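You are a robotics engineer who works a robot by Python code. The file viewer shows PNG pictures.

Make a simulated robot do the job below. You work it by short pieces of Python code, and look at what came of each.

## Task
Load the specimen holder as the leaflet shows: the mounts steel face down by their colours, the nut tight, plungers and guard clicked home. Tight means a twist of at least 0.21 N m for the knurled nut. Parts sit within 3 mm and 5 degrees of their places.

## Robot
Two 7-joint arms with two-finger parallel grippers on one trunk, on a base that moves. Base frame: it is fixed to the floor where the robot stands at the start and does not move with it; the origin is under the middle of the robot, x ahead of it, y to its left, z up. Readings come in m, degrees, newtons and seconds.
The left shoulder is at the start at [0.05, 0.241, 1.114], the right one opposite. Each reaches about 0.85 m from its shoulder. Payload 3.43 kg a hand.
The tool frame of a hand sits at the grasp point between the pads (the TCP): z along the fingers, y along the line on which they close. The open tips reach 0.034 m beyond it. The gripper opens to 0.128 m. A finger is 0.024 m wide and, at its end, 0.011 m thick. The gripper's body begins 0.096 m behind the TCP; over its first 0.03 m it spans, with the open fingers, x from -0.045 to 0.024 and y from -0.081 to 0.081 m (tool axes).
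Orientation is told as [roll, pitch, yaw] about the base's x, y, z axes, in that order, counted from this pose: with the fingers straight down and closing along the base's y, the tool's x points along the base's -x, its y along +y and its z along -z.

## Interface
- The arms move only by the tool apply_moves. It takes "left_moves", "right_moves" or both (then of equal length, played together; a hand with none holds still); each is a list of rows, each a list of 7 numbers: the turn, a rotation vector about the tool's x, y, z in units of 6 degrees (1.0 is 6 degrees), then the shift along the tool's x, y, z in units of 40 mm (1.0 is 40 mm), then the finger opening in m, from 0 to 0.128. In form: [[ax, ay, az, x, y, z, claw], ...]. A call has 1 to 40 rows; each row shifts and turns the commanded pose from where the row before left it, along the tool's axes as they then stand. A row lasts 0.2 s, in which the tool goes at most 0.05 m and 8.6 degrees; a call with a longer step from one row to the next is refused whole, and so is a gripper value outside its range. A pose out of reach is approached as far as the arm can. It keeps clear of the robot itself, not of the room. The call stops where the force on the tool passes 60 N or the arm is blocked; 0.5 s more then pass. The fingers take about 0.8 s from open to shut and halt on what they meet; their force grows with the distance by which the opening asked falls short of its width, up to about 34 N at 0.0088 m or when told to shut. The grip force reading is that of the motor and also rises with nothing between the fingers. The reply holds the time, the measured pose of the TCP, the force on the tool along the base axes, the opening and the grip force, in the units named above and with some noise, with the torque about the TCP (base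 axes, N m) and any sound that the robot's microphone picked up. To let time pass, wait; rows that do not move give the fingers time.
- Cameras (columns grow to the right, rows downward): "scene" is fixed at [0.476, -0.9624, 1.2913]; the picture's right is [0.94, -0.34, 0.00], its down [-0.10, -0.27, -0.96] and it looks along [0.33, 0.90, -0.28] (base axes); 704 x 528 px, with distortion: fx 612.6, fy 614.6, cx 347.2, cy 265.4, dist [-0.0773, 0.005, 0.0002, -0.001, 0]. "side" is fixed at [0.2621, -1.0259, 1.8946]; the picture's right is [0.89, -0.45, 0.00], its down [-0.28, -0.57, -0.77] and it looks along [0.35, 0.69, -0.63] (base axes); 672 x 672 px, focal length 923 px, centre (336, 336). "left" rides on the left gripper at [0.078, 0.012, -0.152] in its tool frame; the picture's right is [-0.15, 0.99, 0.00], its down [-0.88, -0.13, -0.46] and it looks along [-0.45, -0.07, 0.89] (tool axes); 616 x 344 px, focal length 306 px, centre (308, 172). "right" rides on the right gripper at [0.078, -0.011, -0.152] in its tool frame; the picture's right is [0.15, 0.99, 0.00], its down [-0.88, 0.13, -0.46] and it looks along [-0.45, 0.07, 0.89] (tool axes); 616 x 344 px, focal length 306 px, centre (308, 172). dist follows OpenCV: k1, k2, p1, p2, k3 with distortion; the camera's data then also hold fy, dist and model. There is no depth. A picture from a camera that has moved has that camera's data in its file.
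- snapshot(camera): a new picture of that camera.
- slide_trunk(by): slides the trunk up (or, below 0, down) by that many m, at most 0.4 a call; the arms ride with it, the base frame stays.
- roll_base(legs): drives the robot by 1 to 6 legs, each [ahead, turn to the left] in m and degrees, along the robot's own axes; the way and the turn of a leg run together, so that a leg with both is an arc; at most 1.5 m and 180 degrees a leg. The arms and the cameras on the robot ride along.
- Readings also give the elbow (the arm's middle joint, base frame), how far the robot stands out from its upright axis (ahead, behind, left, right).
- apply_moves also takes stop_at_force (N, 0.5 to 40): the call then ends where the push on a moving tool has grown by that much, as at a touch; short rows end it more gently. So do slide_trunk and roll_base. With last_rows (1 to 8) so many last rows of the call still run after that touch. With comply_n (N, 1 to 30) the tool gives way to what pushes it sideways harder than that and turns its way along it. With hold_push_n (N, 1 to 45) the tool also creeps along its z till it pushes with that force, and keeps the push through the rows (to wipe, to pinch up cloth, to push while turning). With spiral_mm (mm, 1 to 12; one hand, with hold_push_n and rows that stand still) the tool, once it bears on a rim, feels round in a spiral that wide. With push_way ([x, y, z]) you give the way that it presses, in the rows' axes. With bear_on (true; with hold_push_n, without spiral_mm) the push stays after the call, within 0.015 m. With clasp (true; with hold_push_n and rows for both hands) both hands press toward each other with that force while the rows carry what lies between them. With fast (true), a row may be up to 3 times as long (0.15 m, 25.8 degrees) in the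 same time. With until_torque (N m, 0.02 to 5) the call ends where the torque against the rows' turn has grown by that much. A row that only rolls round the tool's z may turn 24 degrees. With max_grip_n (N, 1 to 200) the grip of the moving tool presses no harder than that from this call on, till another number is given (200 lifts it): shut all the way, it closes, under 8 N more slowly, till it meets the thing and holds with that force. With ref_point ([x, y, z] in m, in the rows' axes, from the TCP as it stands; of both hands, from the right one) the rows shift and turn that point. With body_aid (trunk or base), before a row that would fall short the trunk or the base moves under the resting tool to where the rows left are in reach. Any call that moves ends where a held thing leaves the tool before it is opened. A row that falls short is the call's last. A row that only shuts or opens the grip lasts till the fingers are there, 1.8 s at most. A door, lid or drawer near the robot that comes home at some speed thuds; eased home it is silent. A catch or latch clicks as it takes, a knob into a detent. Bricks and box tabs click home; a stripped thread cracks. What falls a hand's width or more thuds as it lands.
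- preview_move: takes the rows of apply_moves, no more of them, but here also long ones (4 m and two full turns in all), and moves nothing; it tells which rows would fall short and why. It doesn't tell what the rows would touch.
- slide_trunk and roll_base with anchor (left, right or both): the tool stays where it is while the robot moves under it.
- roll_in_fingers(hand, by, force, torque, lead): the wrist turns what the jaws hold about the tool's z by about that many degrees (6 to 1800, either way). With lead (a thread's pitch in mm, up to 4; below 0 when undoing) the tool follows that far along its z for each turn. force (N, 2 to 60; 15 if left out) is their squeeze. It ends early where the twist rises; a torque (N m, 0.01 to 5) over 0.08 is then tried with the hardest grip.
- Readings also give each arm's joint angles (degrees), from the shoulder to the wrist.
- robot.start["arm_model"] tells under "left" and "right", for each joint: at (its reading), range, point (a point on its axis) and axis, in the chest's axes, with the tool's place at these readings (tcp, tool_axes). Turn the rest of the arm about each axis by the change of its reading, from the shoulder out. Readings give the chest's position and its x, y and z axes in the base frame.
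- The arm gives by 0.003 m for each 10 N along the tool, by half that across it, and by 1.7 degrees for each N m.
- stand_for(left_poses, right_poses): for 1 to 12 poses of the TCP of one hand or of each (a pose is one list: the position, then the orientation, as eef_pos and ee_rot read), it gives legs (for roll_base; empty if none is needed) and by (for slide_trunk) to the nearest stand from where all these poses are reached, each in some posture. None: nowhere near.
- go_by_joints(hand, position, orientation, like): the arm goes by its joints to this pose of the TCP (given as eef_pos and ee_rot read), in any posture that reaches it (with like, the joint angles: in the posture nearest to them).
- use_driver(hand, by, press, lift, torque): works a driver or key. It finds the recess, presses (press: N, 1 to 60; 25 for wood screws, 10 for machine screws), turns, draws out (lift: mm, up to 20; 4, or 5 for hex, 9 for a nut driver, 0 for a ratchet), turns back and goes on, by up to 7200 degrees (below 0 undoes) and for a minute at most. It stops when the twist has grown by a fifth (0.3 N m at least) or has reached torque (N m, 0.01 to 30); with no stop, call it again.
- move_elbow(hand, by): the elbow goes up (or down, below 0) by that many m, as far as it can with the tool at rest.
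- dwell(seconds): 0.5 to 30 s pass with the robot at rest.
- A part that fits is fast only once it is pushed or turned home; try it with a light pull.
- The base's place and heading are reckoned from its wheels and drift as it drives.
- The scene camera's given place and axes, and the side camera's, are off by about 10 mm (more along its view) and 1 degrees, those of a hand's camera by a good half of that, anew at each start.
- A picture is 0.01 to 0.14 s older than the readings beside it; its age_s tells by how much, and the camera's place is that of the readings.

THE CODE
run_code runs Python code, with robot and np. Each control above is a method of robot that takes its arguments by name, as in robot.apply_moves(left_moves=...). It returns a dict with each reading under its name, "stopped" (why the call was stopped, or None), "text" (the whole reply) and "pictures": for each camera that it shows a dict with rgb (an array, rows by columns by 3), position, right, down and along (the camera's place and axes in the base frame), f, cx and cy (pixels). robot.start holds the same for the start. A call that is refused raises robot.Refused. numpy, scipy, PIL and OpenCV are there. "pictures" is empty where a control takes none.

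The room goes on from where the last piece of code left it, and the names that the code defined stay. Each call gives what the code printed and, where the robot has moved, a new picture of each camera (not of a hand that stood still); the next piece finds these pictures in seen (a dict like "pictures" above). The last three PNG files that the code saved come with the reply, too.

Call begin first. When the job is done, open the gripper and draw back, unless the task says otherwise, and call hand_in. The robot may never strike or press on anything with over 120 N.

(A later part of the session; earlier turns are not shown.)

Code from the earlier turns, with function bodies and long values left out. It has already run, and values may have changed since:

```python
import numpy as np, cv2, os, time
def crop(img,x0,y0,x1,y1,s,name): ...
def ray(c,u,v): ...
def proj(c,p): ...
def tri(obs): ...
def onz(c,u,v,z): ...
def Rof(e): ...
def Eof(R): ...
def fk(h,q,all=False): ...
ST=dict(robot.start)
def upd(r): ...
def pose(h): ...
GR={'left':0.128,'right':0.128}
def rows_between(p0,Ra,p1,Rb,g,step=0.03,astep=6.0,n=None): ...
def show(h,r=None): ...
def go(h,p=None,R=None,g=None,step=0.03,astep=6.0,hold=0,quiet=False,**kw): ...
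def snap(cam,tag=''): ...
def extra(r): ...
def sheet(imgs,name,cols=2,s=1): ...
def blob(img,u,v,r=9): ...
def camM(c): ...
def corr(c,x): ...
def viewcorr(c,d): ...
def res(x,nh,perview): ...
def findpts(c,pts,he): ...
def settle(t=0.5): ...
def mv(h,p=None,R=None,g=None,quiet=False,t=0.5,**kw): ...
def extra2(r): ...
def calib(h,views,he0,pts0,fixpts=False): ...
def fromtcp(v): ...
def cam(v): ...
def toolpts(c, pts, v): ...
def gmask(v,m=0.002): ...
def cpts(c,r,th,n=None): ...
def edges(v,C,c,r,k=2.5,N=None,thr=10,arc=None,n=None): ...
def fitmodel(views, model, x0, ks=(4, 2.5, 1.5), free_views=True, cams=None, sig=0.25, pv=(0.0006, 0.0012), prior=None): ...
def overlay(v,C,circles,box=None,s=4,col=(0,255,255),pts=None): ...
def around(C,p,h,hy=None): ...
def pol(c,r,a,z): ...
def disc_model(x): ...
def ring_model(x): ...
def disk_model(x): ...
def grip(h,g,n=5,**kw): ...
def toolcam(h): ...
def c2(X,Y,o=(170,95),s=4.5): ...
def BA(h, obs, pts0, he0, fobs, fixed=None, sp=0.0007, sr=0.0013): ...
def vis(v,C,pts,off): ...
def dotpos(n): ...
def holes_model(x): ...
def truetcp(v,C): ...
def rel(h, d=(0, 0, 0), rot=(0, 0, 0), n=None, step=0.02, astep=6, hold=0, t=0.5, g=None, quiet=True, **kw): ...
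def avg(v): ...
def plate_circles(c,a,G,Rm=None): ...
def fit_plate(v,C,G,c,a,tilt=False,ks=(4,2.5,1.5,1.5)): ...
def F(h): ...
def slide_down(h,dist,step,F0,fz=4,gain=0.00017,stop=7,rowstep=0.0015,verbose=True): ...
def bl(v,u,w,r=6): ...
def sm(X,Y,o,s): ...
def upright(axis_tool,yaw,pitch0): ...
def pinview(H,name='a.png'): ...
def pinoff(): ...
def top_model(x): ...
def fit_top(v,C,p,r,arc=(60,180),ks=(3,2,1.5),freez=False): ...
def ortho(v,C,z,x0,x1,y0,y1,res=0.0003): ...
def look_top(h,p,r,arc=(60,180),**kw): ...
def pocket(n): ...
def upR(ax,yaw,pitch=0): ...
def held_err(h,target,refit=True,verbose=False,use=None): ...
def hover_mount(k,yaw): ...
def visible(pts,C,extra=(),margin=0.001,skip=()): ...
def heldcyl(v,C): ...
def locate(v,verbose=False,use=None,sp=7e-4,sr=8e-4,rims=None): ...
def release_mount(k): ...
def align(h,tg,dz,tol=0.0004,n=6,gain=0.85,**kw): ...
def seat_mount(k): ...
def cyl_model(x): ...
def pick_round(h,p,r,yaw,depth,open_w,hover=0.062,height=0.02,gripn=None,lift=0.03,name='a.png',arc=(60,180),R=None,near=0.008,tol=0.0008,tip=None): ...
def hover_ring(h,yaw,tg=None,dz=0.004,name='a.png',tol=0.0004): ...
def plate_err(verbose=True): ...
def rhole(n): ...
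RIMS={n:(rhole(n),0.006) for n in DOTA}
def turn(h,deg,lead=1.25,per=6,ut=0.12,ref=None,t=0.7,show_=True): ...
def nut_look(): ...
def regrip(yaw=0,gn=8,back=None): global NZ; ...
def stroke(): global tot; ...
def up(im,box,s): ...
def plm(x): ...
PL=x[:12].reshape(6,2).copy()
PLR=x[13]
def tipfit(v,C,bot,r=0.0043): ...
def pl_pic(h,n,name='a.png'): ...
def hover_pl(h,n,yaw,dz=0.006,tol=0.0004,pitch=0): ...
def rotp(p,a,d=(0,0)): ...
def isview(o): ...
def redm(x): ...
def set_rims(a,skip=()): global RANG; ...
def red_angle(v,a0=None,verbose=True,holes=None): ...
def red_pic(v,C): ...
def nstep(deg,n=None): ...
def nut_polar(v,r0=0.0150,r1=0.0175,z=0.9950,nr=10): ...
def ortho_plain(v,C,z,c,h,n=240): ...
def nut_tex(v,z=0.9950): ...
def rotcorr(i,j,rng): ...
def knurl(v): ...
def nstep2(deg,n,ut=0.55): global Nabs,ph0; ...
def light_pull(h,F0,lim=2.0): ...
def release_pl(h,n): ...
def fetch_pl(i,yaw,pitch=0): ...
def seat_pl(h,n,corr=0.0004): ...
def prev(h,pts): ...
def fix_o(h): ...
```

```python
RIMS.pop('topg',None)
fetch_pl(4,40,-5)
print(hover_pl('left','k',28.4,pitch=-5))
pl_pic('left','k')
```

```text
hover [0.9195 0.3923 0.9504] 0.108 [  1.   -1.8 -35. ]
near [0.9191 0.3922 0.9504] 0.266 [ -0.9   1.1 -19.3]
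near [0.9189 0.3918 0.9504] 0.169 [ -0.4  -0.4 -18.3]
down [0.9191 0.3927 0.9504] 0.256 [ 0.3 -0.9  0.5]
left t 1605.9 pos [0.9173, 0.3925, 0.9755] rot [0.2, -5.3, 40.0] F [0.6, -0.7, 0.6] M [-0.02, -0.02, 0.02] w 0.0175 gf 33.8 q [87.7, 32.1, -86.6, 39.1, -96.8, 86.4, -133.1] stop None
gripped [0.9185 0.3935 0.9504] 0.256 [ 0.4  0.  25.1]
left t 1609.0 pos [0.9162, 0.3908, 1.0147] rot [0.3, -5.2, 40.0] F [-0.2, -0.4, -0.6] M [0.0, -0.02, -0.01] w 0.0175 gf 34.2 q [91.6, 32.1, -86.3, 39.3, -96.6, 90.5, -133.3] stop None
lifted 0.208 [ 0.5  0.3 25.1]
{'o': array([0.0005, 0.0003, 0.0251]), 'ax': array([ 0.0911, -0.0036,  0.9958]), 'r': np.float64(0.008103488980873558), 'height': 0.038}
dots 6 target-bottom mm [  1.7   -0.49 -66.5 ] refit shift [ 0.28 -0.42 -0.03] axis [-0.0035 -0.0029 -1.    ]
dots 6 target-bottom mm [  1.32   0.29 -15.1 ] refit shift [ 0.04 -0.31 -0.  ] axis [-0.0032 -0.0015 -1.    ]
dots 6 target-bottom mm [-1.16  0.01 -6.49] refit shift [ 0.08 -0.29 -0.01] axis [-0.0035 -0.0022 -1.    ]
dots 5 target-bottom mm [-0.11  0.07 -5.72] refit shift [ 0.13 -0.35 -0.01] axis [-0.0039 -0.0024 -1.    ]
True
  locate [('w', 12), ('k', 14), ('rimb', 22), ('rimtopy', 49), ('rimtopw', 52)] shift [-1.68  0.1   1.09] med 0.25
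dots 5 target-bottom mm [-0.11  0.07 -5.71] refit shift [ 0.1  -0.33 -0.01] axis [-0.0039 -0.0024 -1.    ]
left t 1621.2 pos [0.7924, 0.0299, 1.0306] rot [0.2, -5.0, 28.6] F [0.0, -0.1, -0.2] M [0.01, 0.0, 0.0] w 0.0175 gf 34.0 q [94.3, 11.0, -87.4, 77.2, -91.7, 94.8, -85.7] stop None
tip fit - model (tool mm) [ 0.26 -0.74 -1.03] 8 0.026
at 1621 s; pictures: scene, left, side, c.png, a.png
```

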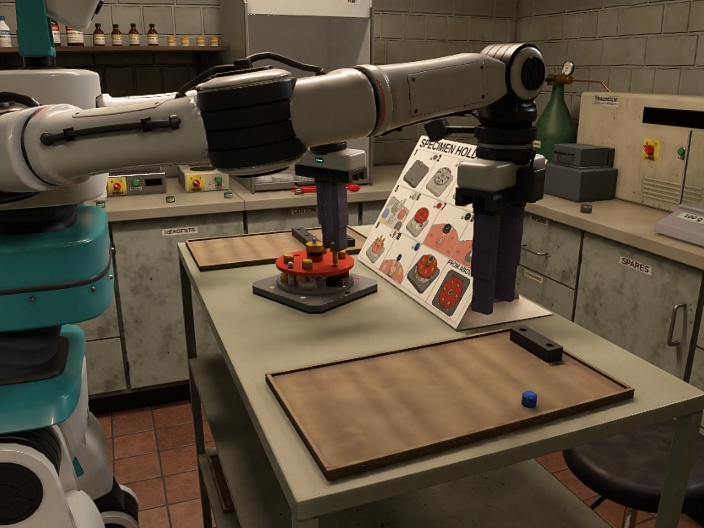

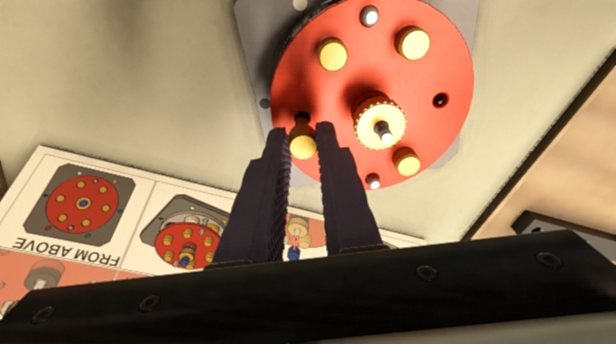

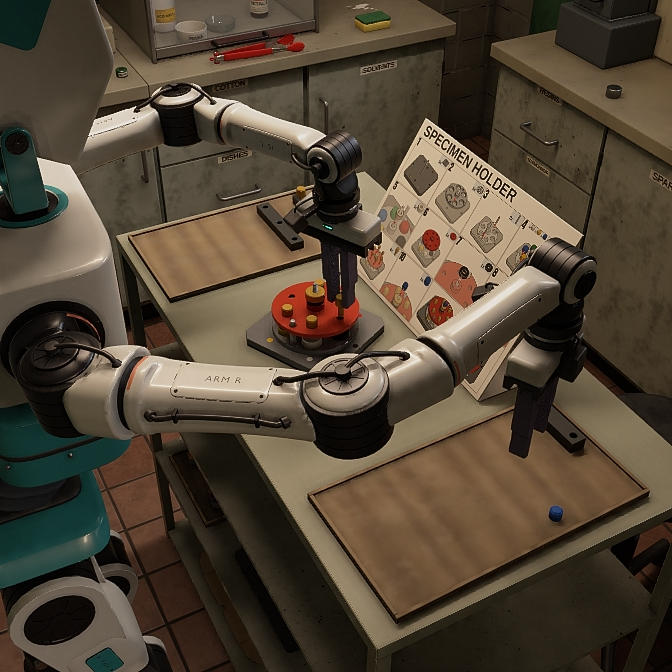

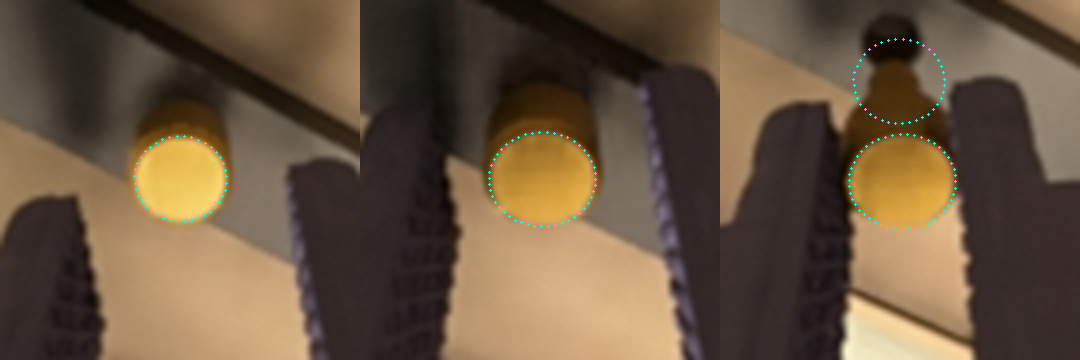

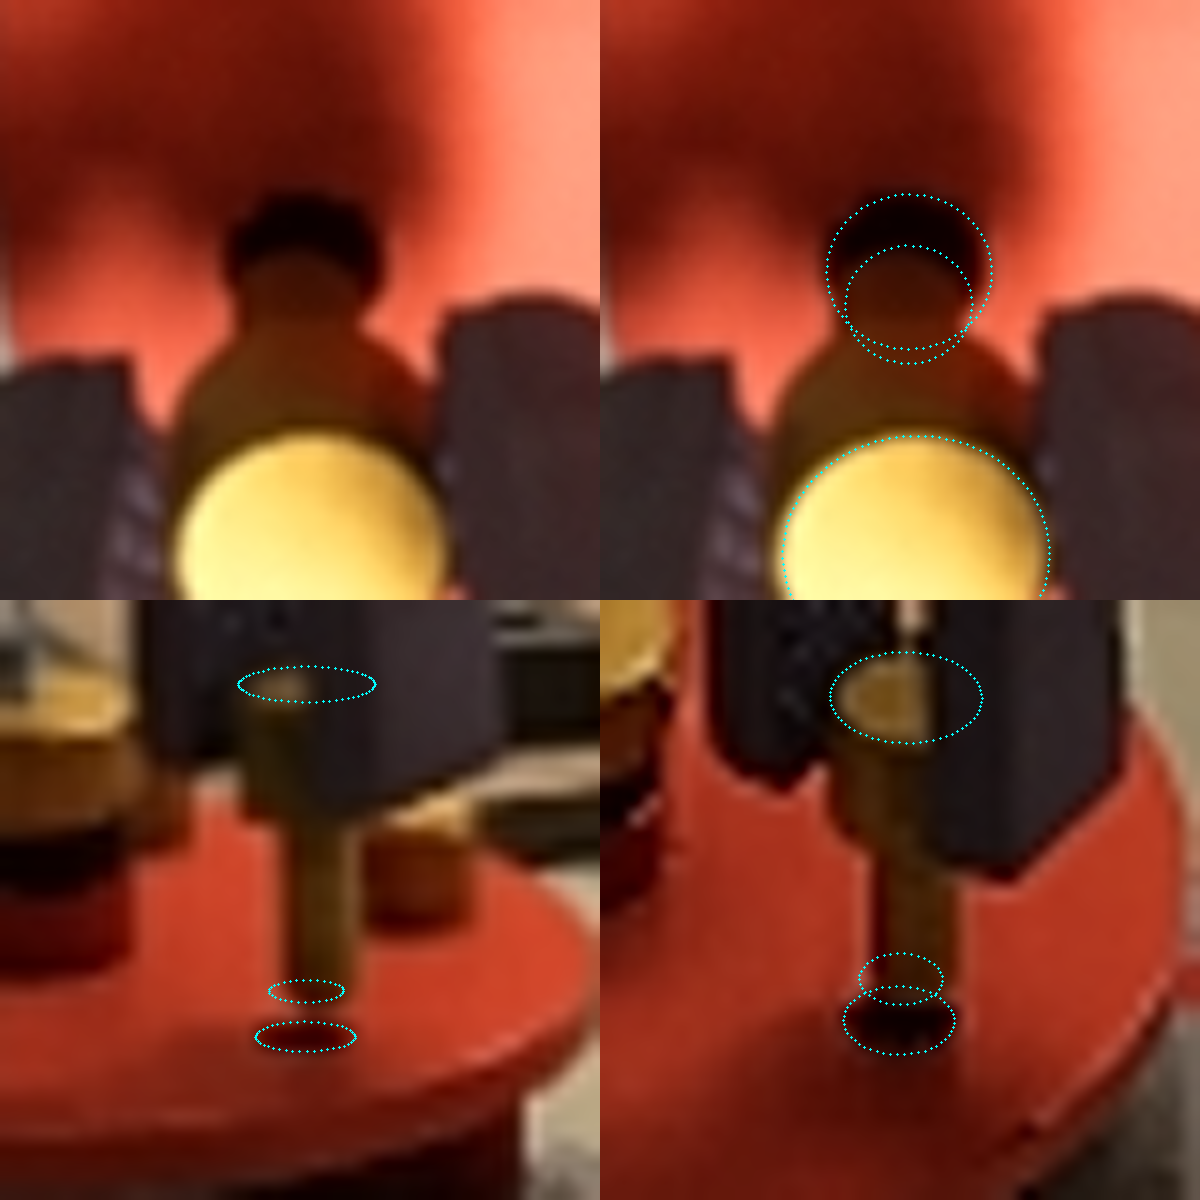

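```python
R=pose('left')[1];d=R@np.array([0.0006,0.0005,0]);rel('left',[d[0],d[1],0.002],t=0);rel('left',[0,0,-0.002],step=0.001)
seat_pl('left','k',corr=0.0)
```

```text
2.9 [0.7913, 0.0299, 1.0255] [0.3 0.6 0.6] 0.0175
7.0 [0.791, 0.0286, 1.0214] [-0.2  0.7 -0.4] 0.0175
7.8 [0.7905, 0.0315, 1.0206] [-1.1  0.8  0.6] 0.0175
12.3 [0.791, 0.0309, 1.0161] [-1.2 -1.   0.8] 0.0175
14.8 [0.792, 0.0298, 1.0136] [-1.6 -1.2  0.1] 0.0175
18.2 [0.7926, 0.0299, 1.0102] [-0.3 -0.2  0.2] 0.0175
19.1 [0.7916, 0.0284, 1.0093] [ 0.1  0.3 -0.5] 0.0175
22.6 [0.7922, 0.0299, 1.0058] [ 0.9  0.1 -0.2] 0.0175
   >> heard: snap
25.6 [0.7901, 0.0287, 1.0028] [1.2 0.3 3. ] 0.0175
25.7 [0.7901, 0.0287, 1.0027] [0.6 0.2 7.5] 0.0175
snapped True
  pull 1.0027 [0.3 0.2 6.9]
  pull 1.0027 [ 0.6 -0.2  3.8]
  pull 1.0028 [0.1 0.3 0.7]
  pull 1.0028 [-1.3 -0.1 -1.9]
holds True
left t 1647.7 pos [0.791, 0.0296, 1.0031] rot [0.1, -5.2, 28.5] F [0.2, 0.0, 1.0] M [0.01, 0.0, 0.03] w 0.0245 gf 0.0 q [91.7, 11.3, -89.0, 78.1, -93.7, 92.2, -85.0] stop None
top [0.792  0.0307 0.9775] [ 0.3  0.1 14.5] 45 0.086
at 1650 s; pictures: scene, left, side, b.png
```

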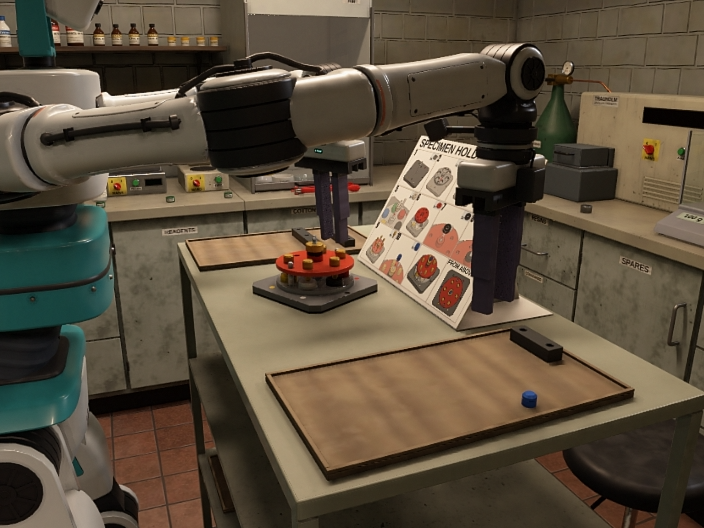

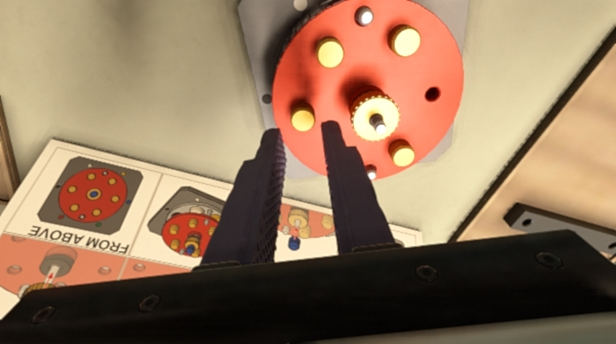

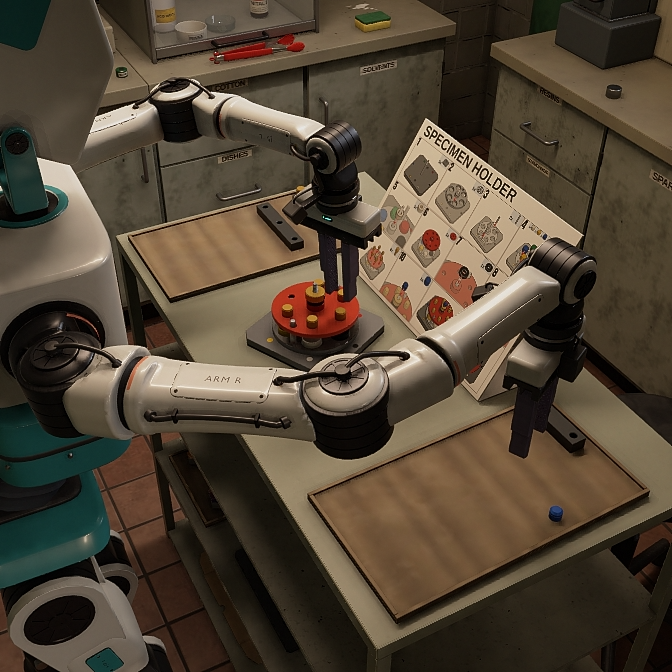

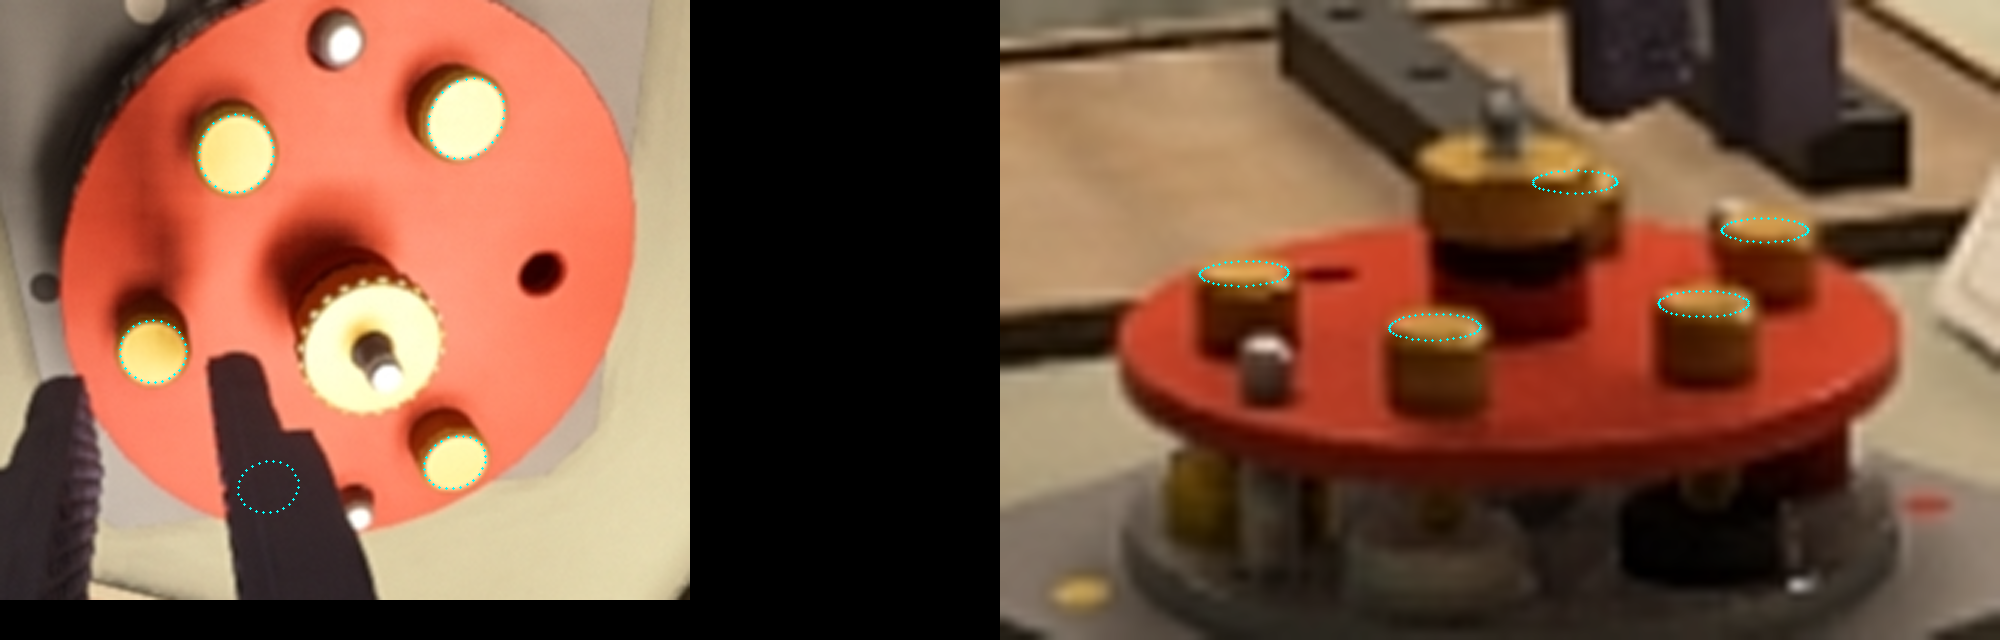

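```python
for k in 'gk': RIMS['top'+k]=(np.r_[rhole(k)[:2],0.9775],PLR)
fetch_pl(3,38,-8)
print(hover_pl('left','b',28.4,pitch=-8))
pl_pic('left','b')
```

```text
hover [0.9151 0.4568 0.9504] 0.161 [ -0.5   3.  -35. ]
near [0.9172 0.4565 0.9504] 0.278 [ -0.6  -1.2 -19.9]
near [0.9164 0.4563 0.9504] 0.435 [ -0.1   0.2 -17.8]
down [0.9156 0.4568 0.9504] 0.352 [ 1.5  0.2 -0.3]
left t 1666.3 pos [0.9121, 0.4548, 0.9773] rot [-0.3, -8.0, 37.9] F [-0.8, -0.7, 1.2] M [-0.03, -0.03, -0.01] w 0.0177 gf 33.6 q [87.7, 37.4, -86.1, 38.2, -97.9, 83.8, -141.4] stop None
gripped [0.9161 0.4576 0.9504] 0.283 [-1.4 -0.1 27.1]
left t 1669.3 pos [0.9134, 0.4532, 1.0162] rot [-0.3, -8.0, 37.9] F [1.3, 0.3, -0.7] M [0.0, -0.01, 0.02] w 0.0177 gf 33.9 q [91.9, 36.9, -85.9, 37.3, -98.0, 87.9, -142.1] stop None
lifted 0.253 [-1.4 -0.1 27.1]
{'o': array([-0.0014, -0.0001,  0.0271]), 'ax': array([0.1392, 0.004 , 0.9903]), 'r': np.float64(0.008103488980873558), 'height': 0.038}
dots 7 target-bottom mm [ -0.56   0.49 -62.82] refit shift [-0.01  0.06  0.  ] axis [-0.0041  0.0006 -1.    ]
dots 8 target-bottom mm [  0.61   0.08 -15.67] refit shift [-0.14  0.12  0.02] axis [ 0.0049  0.0059 -1.    ]
dots 7 target-bottom mm [ 0.51  0.23 -6.38] refit shift [-0.15  0.13  0.02] axis [ 0.0048  0.0057 -1.    ]
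dots 7 target-bottom mm [-0.6  -0.68 -5.99] refit shift [-0.22  0.12  0.03] axis [ 0.005   0.0056 -1.    ]
dots 7 target-bottom mm [ 0.61 -0.1  -5.15] refit shift [-0.17  0.13  0.02] axis [ 0.0054  0.0054 -1.    ]
dots 7 target-bottom mm [-0.2  -0.01 -6.25] refit shift [-0.14  0.15  0.02] axis [ 0.0055  0.0054 -1.    ]
True
  locate [('w', 23), ('y', 12), ('b', 23), ('rimtopr', 28), ('rimtopy', 35), ('rimtopw', 46), ('rimtopk', 42)] shift [-1.52  0.28  0.89] med 0.34
dots 7 target-bottom mm [-0.21 -0.01 -6.25] refit shift [-0.17  0.14  0.03] axis [ 0.0055  0.0054 -1.    ]
left t 1684.9 pos [0.7407, 0.1151, 1.033] rot [-0.1, -8.4, 28.5] F [0.3, -0.5, -0.4] M [0.03, 0.0, 0.03] w 0.0174 gf 34.1 q [95.3, 29.5, -86.7, 102.8, -92.4, 96.3, -78.9] stop None
tip fit - model (tool mm) [ 0.12  0.17 -1.03] 6 0.042
at 1685 s; pictures: scene, left, side, c.png, a.png
```

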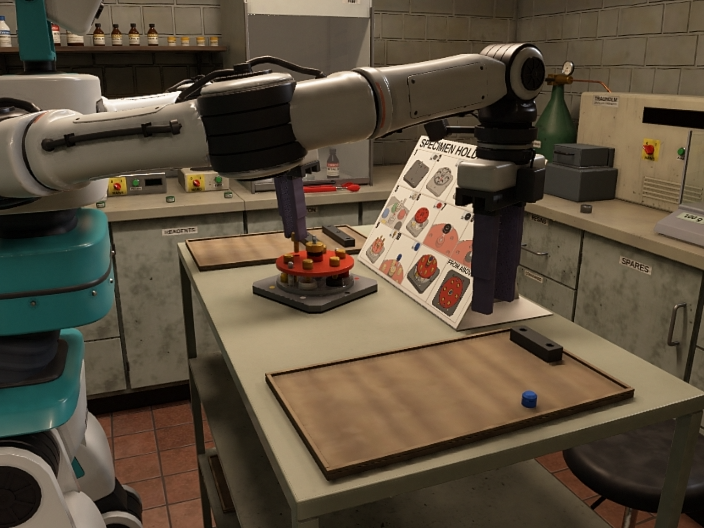

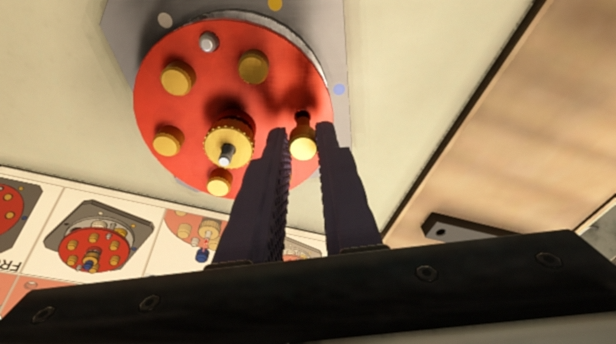

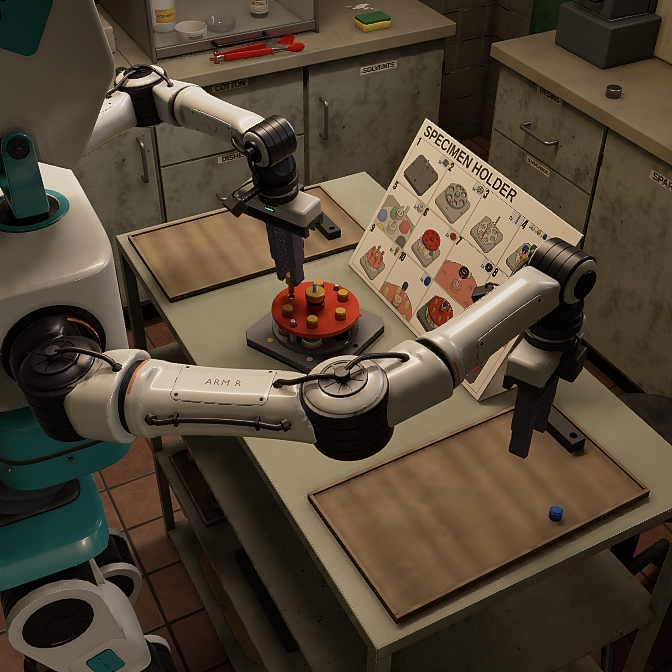

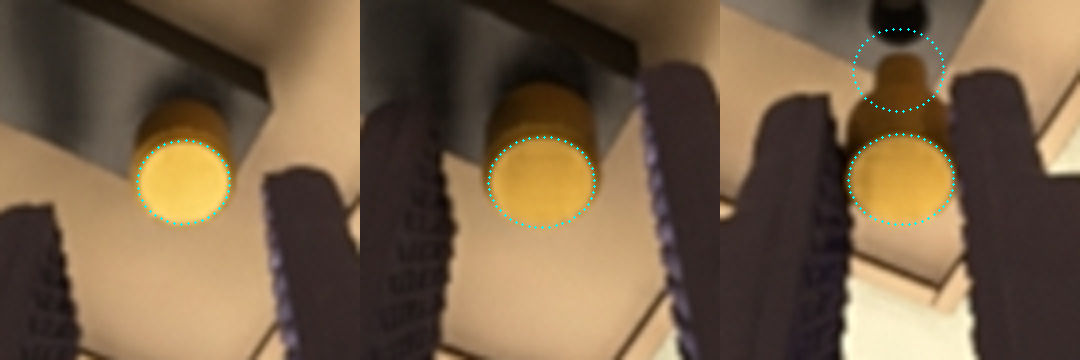

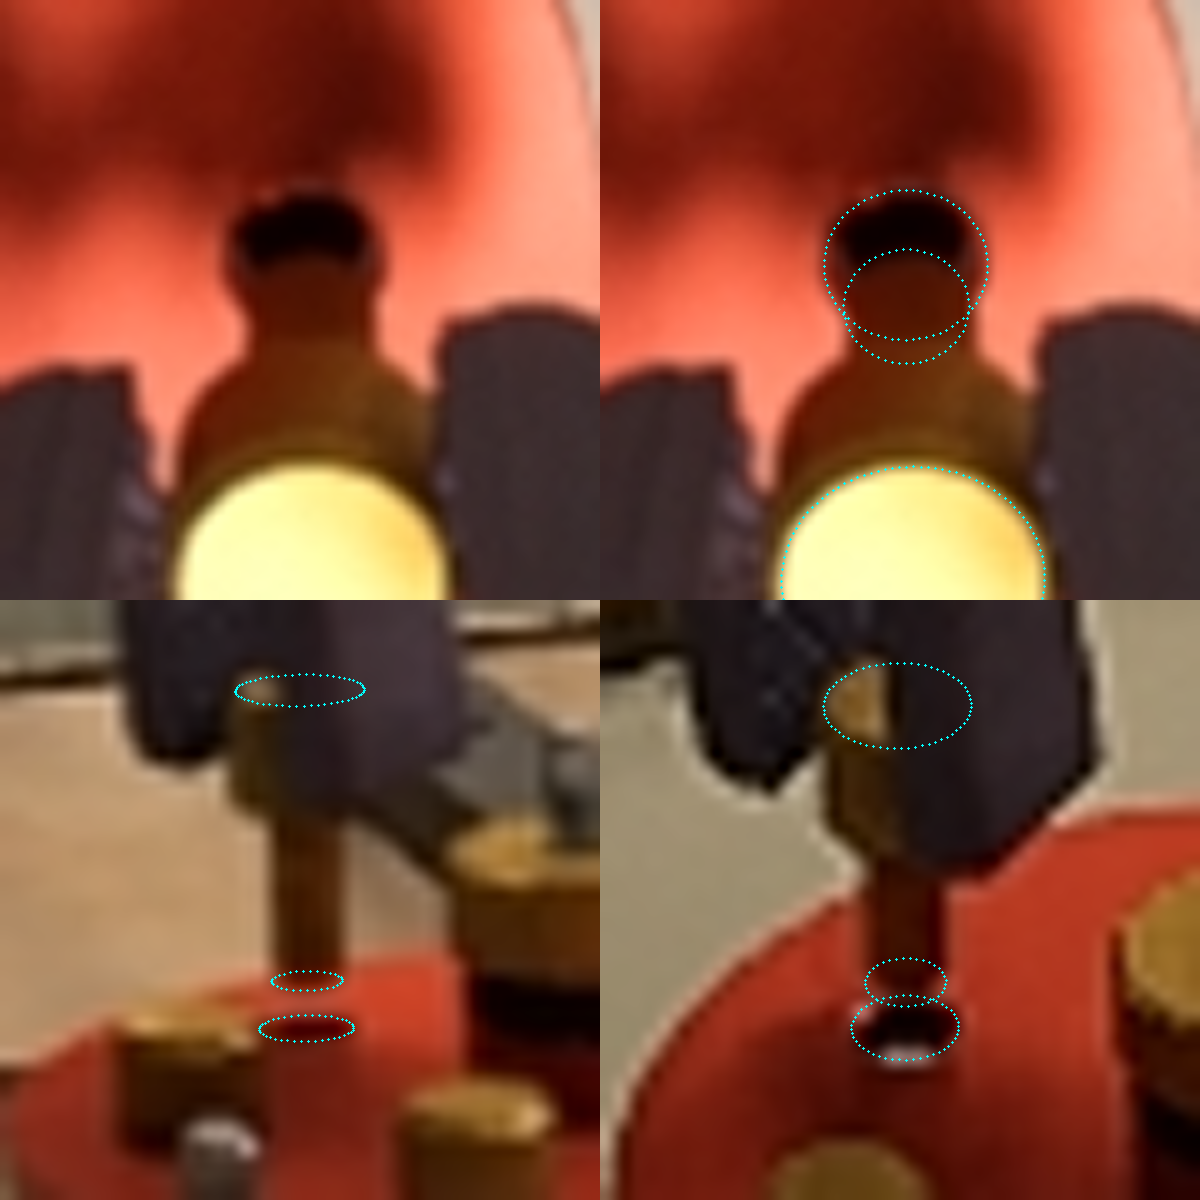

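```python
R=pose('left')[1];d=R@np.array([0.0004,-0.0003,0]);rel('left',[d[0],d[1],0.002],t=0);rel('left',[0,0,-0.002],step=0.001)
if seat_pl('left','b',corr=0.0): RIMS['topb']=(np.r_[rhole('b')[:2],0.9775],PLR)
```

```text
2.3 [0.7406, 0.116, 1.0283] [-0.3  0.6  0.2] 0.0174
7.1 [0.741, 0.1157, 1.0235] [0.1 0.9 1.8] 0.0174
9.2 [0.7409, 0.1153, 1.0214] [-0.1  1.   1.5] 0.0174
11.9 [0.7417, 0.1157, 1.0187] [-0.4  0.7  1.5] 0.0174
14.9 [0.7405, 0.1156, 1.0157] [-0.3  0.7  1.5] 0.0174
18.4 [0.7402, 0.1145, 1.0122] [0.2 0.  0.5] 0.0174
20.7 [0.7406, 0.1142, 1.0099] [-1.9  0.8  2.1] 0.0174
23.7 [0.7413, 0.1143, 1.0069] [0.4 2.1 1.7] 0.0174
26.2 [0.7408, 0.1158, 1.0044] [-1.8  2.8  2.1] 0.0174
26.3 [0.7407, 0.1158, 1.0043] [0.2 2.7 6.5] 0.0174
snapped True
  pull 1.0043 [-0.2  2.4  4.3]
  pull 1.0044 [-0.5  1.   2.7]
  pull 1.0044 [ 0.2  0.9 -0.2]
  pull 1.008 [0.  1.5 0.3]
  pull 1.0077 [-0.1  1.2  1.3]
  pull 1.0082 [-0.6  2.3  1.2]
  pull 1.0092 [0.3 0.5 1.4]
  pull 1.0091 [ 1.9 -0.3  1.6]
holds False
  locate [('w', 25), ('y', 21), ('b', 26), ('rimtopr', 22), ('rimtopy', 34), ('rimtopw', 49), ('rimtopk', 46)] shift [-1.75 -0.22  1.36] med 0.28
dots 7 target-bottom mm [ 0.4  -0.14 17.52] refit shift [-0.16  0.07  0.02] axis [ 0.0072  0.0039 -1.    ]
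left t 1712.3 pos [0.7405, 0.116, 1.0091] rot [-0.2, -8.5, 28.5] F [1.9, -1.1, -0.2] M [-0.04, -0.07, -0.04] w 0.0174 gf 33.6 q [93.0, 29.9, -88.1, 103.8, -95.0, 94.2, -78.2] stop None
at 1712 s; pictures: scene, left, side, a.png
```

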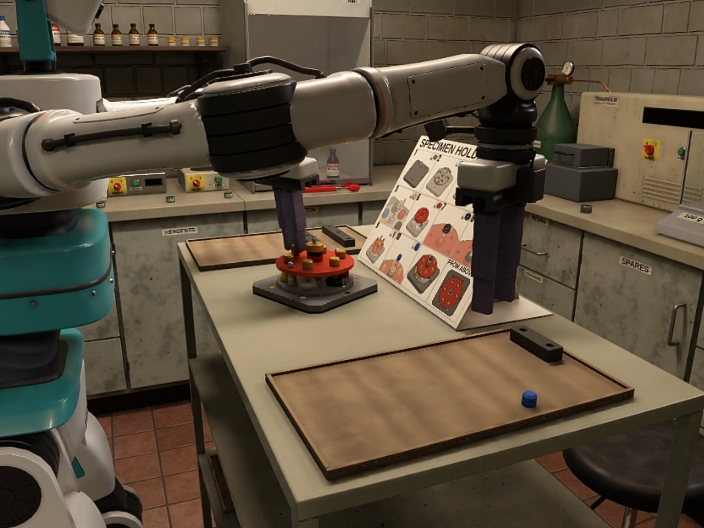

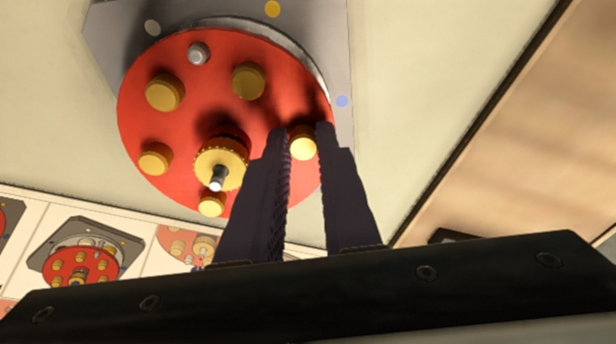

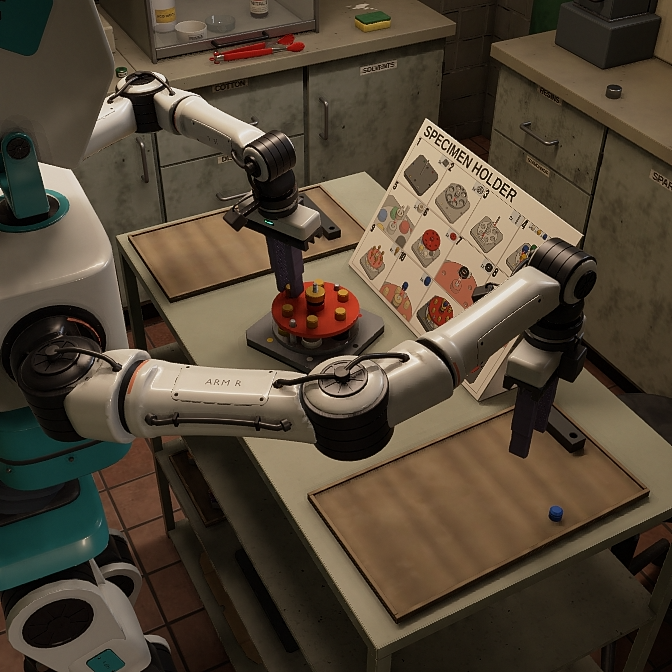

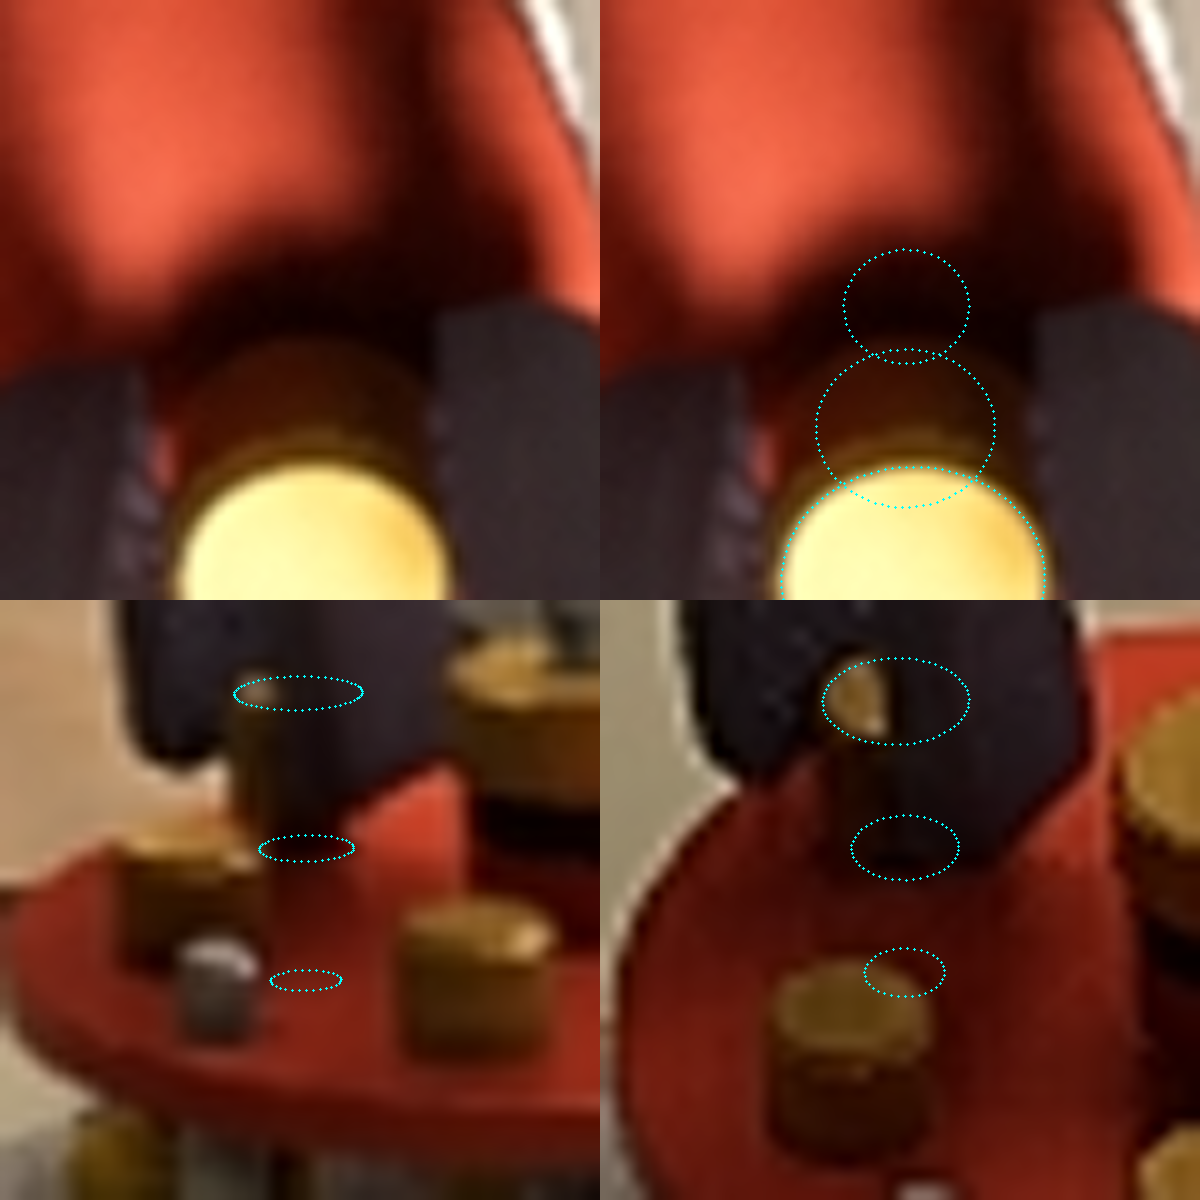

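```python
def dw(t=1.0):
    r=upd(robot.dwell(seconds=t));extra2(r);return r
dw(2.0);F0=F('left');print(F0)
for i in range(10):
    r=rel('left',[0,0,-0.0015],step=0.0008,stop_at_force=8,t=0);dw(1.2);f=F('left')-F0
    print(ST['left_eef_pos'],np.round(f,1),ST['left_grip_width'])
    if f[2]>7.5 or r['stopped']: break
pl_pic('left','b')
```

```text
[ 0.7 -1.3 -0.2]
[0.74, 0.1153, 1.0075] [-0.2  1.6 -0.2] 0.0174
[0.7393, 0.116, 1.0063] [-0.9  1.2  0.2] 0.0174
[0.7408, 0.1159, 1.0059] [-1.1  1.1  0.3] 0.0174
[0.7409, 0.1164, 1.0045] [-0.4  1.8 -0.5] 0.0174
   >> heard: snap
[0.7393, 0.1161, 1.0032] [0.7 1.6 1.7] 0.0174
[0.7391, 0.1162, 1.0031] [1.2 0.4 5. ] 0.0174
[0.7391, 0.1161, 1.0031] [0.5 1.9 6.4] 0.0174
[0.739, 0.116, 1.003] [-0.7  3.3 10.1] 0.0174
  locate [('w', 26), ('y', 24), ('b', 26), ('rimtopr', 20), ('rimtopy', 31), ('rimtopw', 42), ('rimtopk', 45)] shift [-1.38 -0.22  1.17] med 0.44
dots 7 target-bottom mm [ 0.5   0.32 22.68] refit shift [-0.18  0.07  0.03] axis [ 0.0095  0.0047 -0.9999]
left t 1729.4 pos [0.739, 0.116, 1.003] rot [-0.2, -8.6, 28.6] F [0.0, 2.0, 9.9] M [0.06, -0.04, 0.02] w 0.0174 gf 34.1 q [92.4, 29.8, -88.5, 103.8, -95.8, 93.7, -78.1] stop None
at 1729 s; pictures: scene, left, side, a.png
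```

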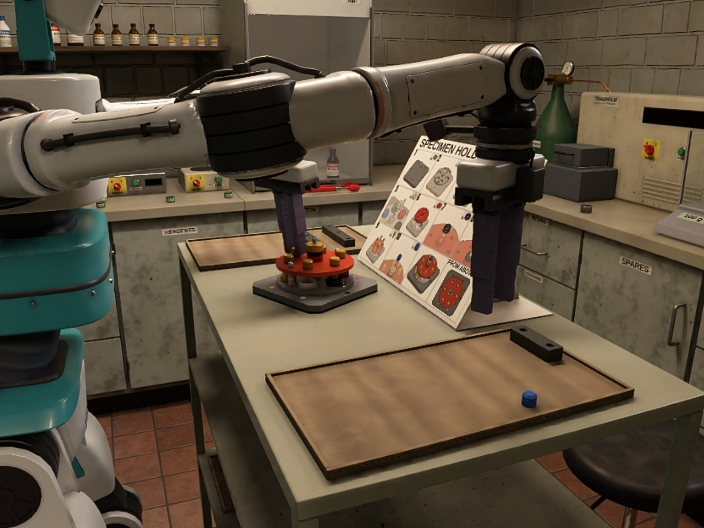

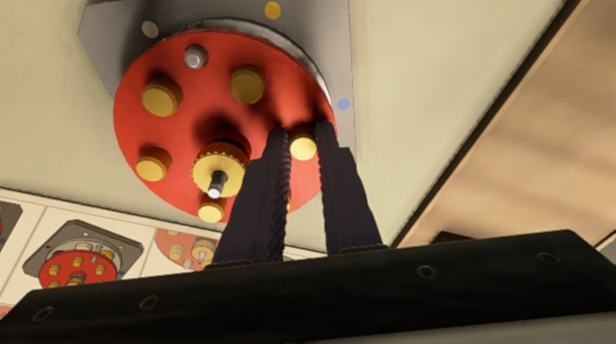

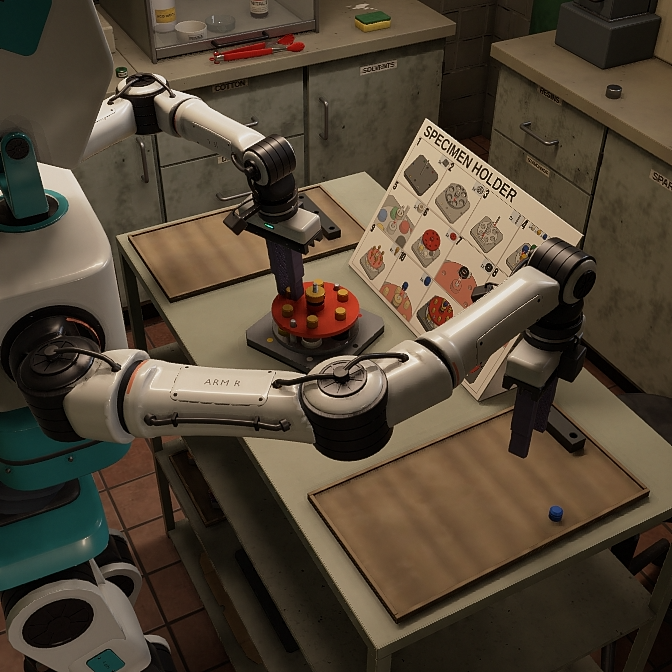

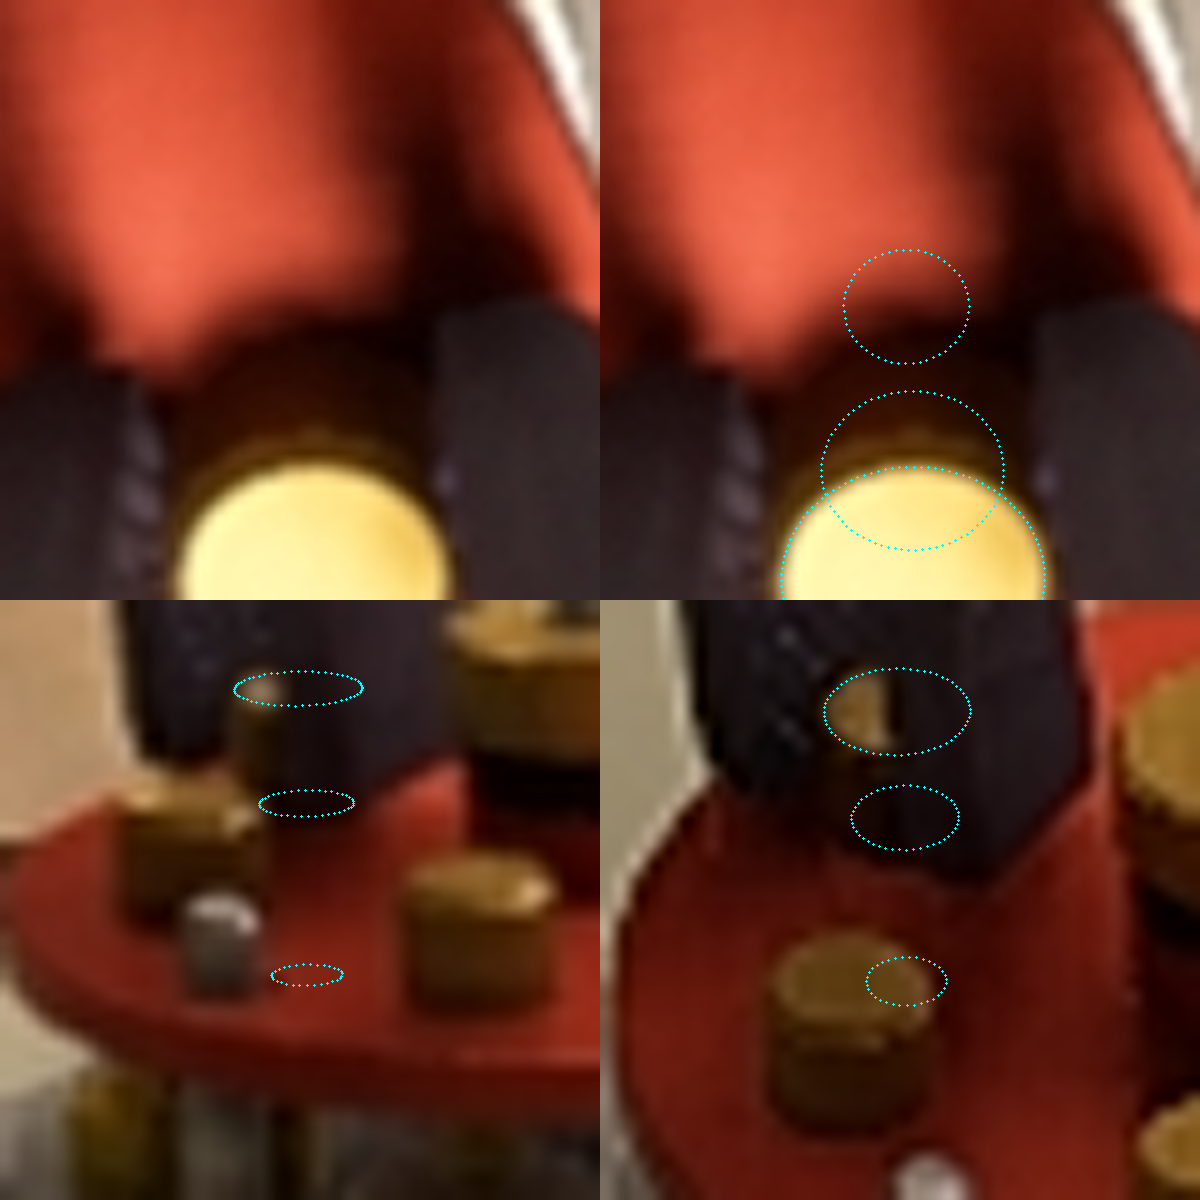

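```python
for i in range(3):
    rel('left',[0,0,0.0012],step=0.0012,t=0);dw(1.0);print(ST['left_eef_pos'],F('left'))
    if F('left')[2]<4.5: break
release_pl('left','b');RIMS['topb']=(np.r_[rhole('b')[:2],0.9775],PLR)
```

```text
[0.739, 0.116, 1.003] [-0.2  0.6  8.3]
[0.739, 0.1159, 1.0031] [0.2 0.6 6.5]
[0.7395, 0.1161, 1.0031] [-2.1 -0.8  2.4]
left t 1736.2 pos [0.7406, 0.1161, 1.0044] rot [-0.1, -8.4, 28.4] F [0.3, 0.9, 0.4] M [0.05, -0.01, 0.01] w 0.0248 gf 0.0 q [92.3, 29.7, -88.5, 103.6, -95.7, 93.7, -78.3] stop None
top [0.7439 0.1177 0.9775] [-0.  -0.2 14.5] 45 0.071
at 1739 s; pictures: scene, left, side, b.png
```

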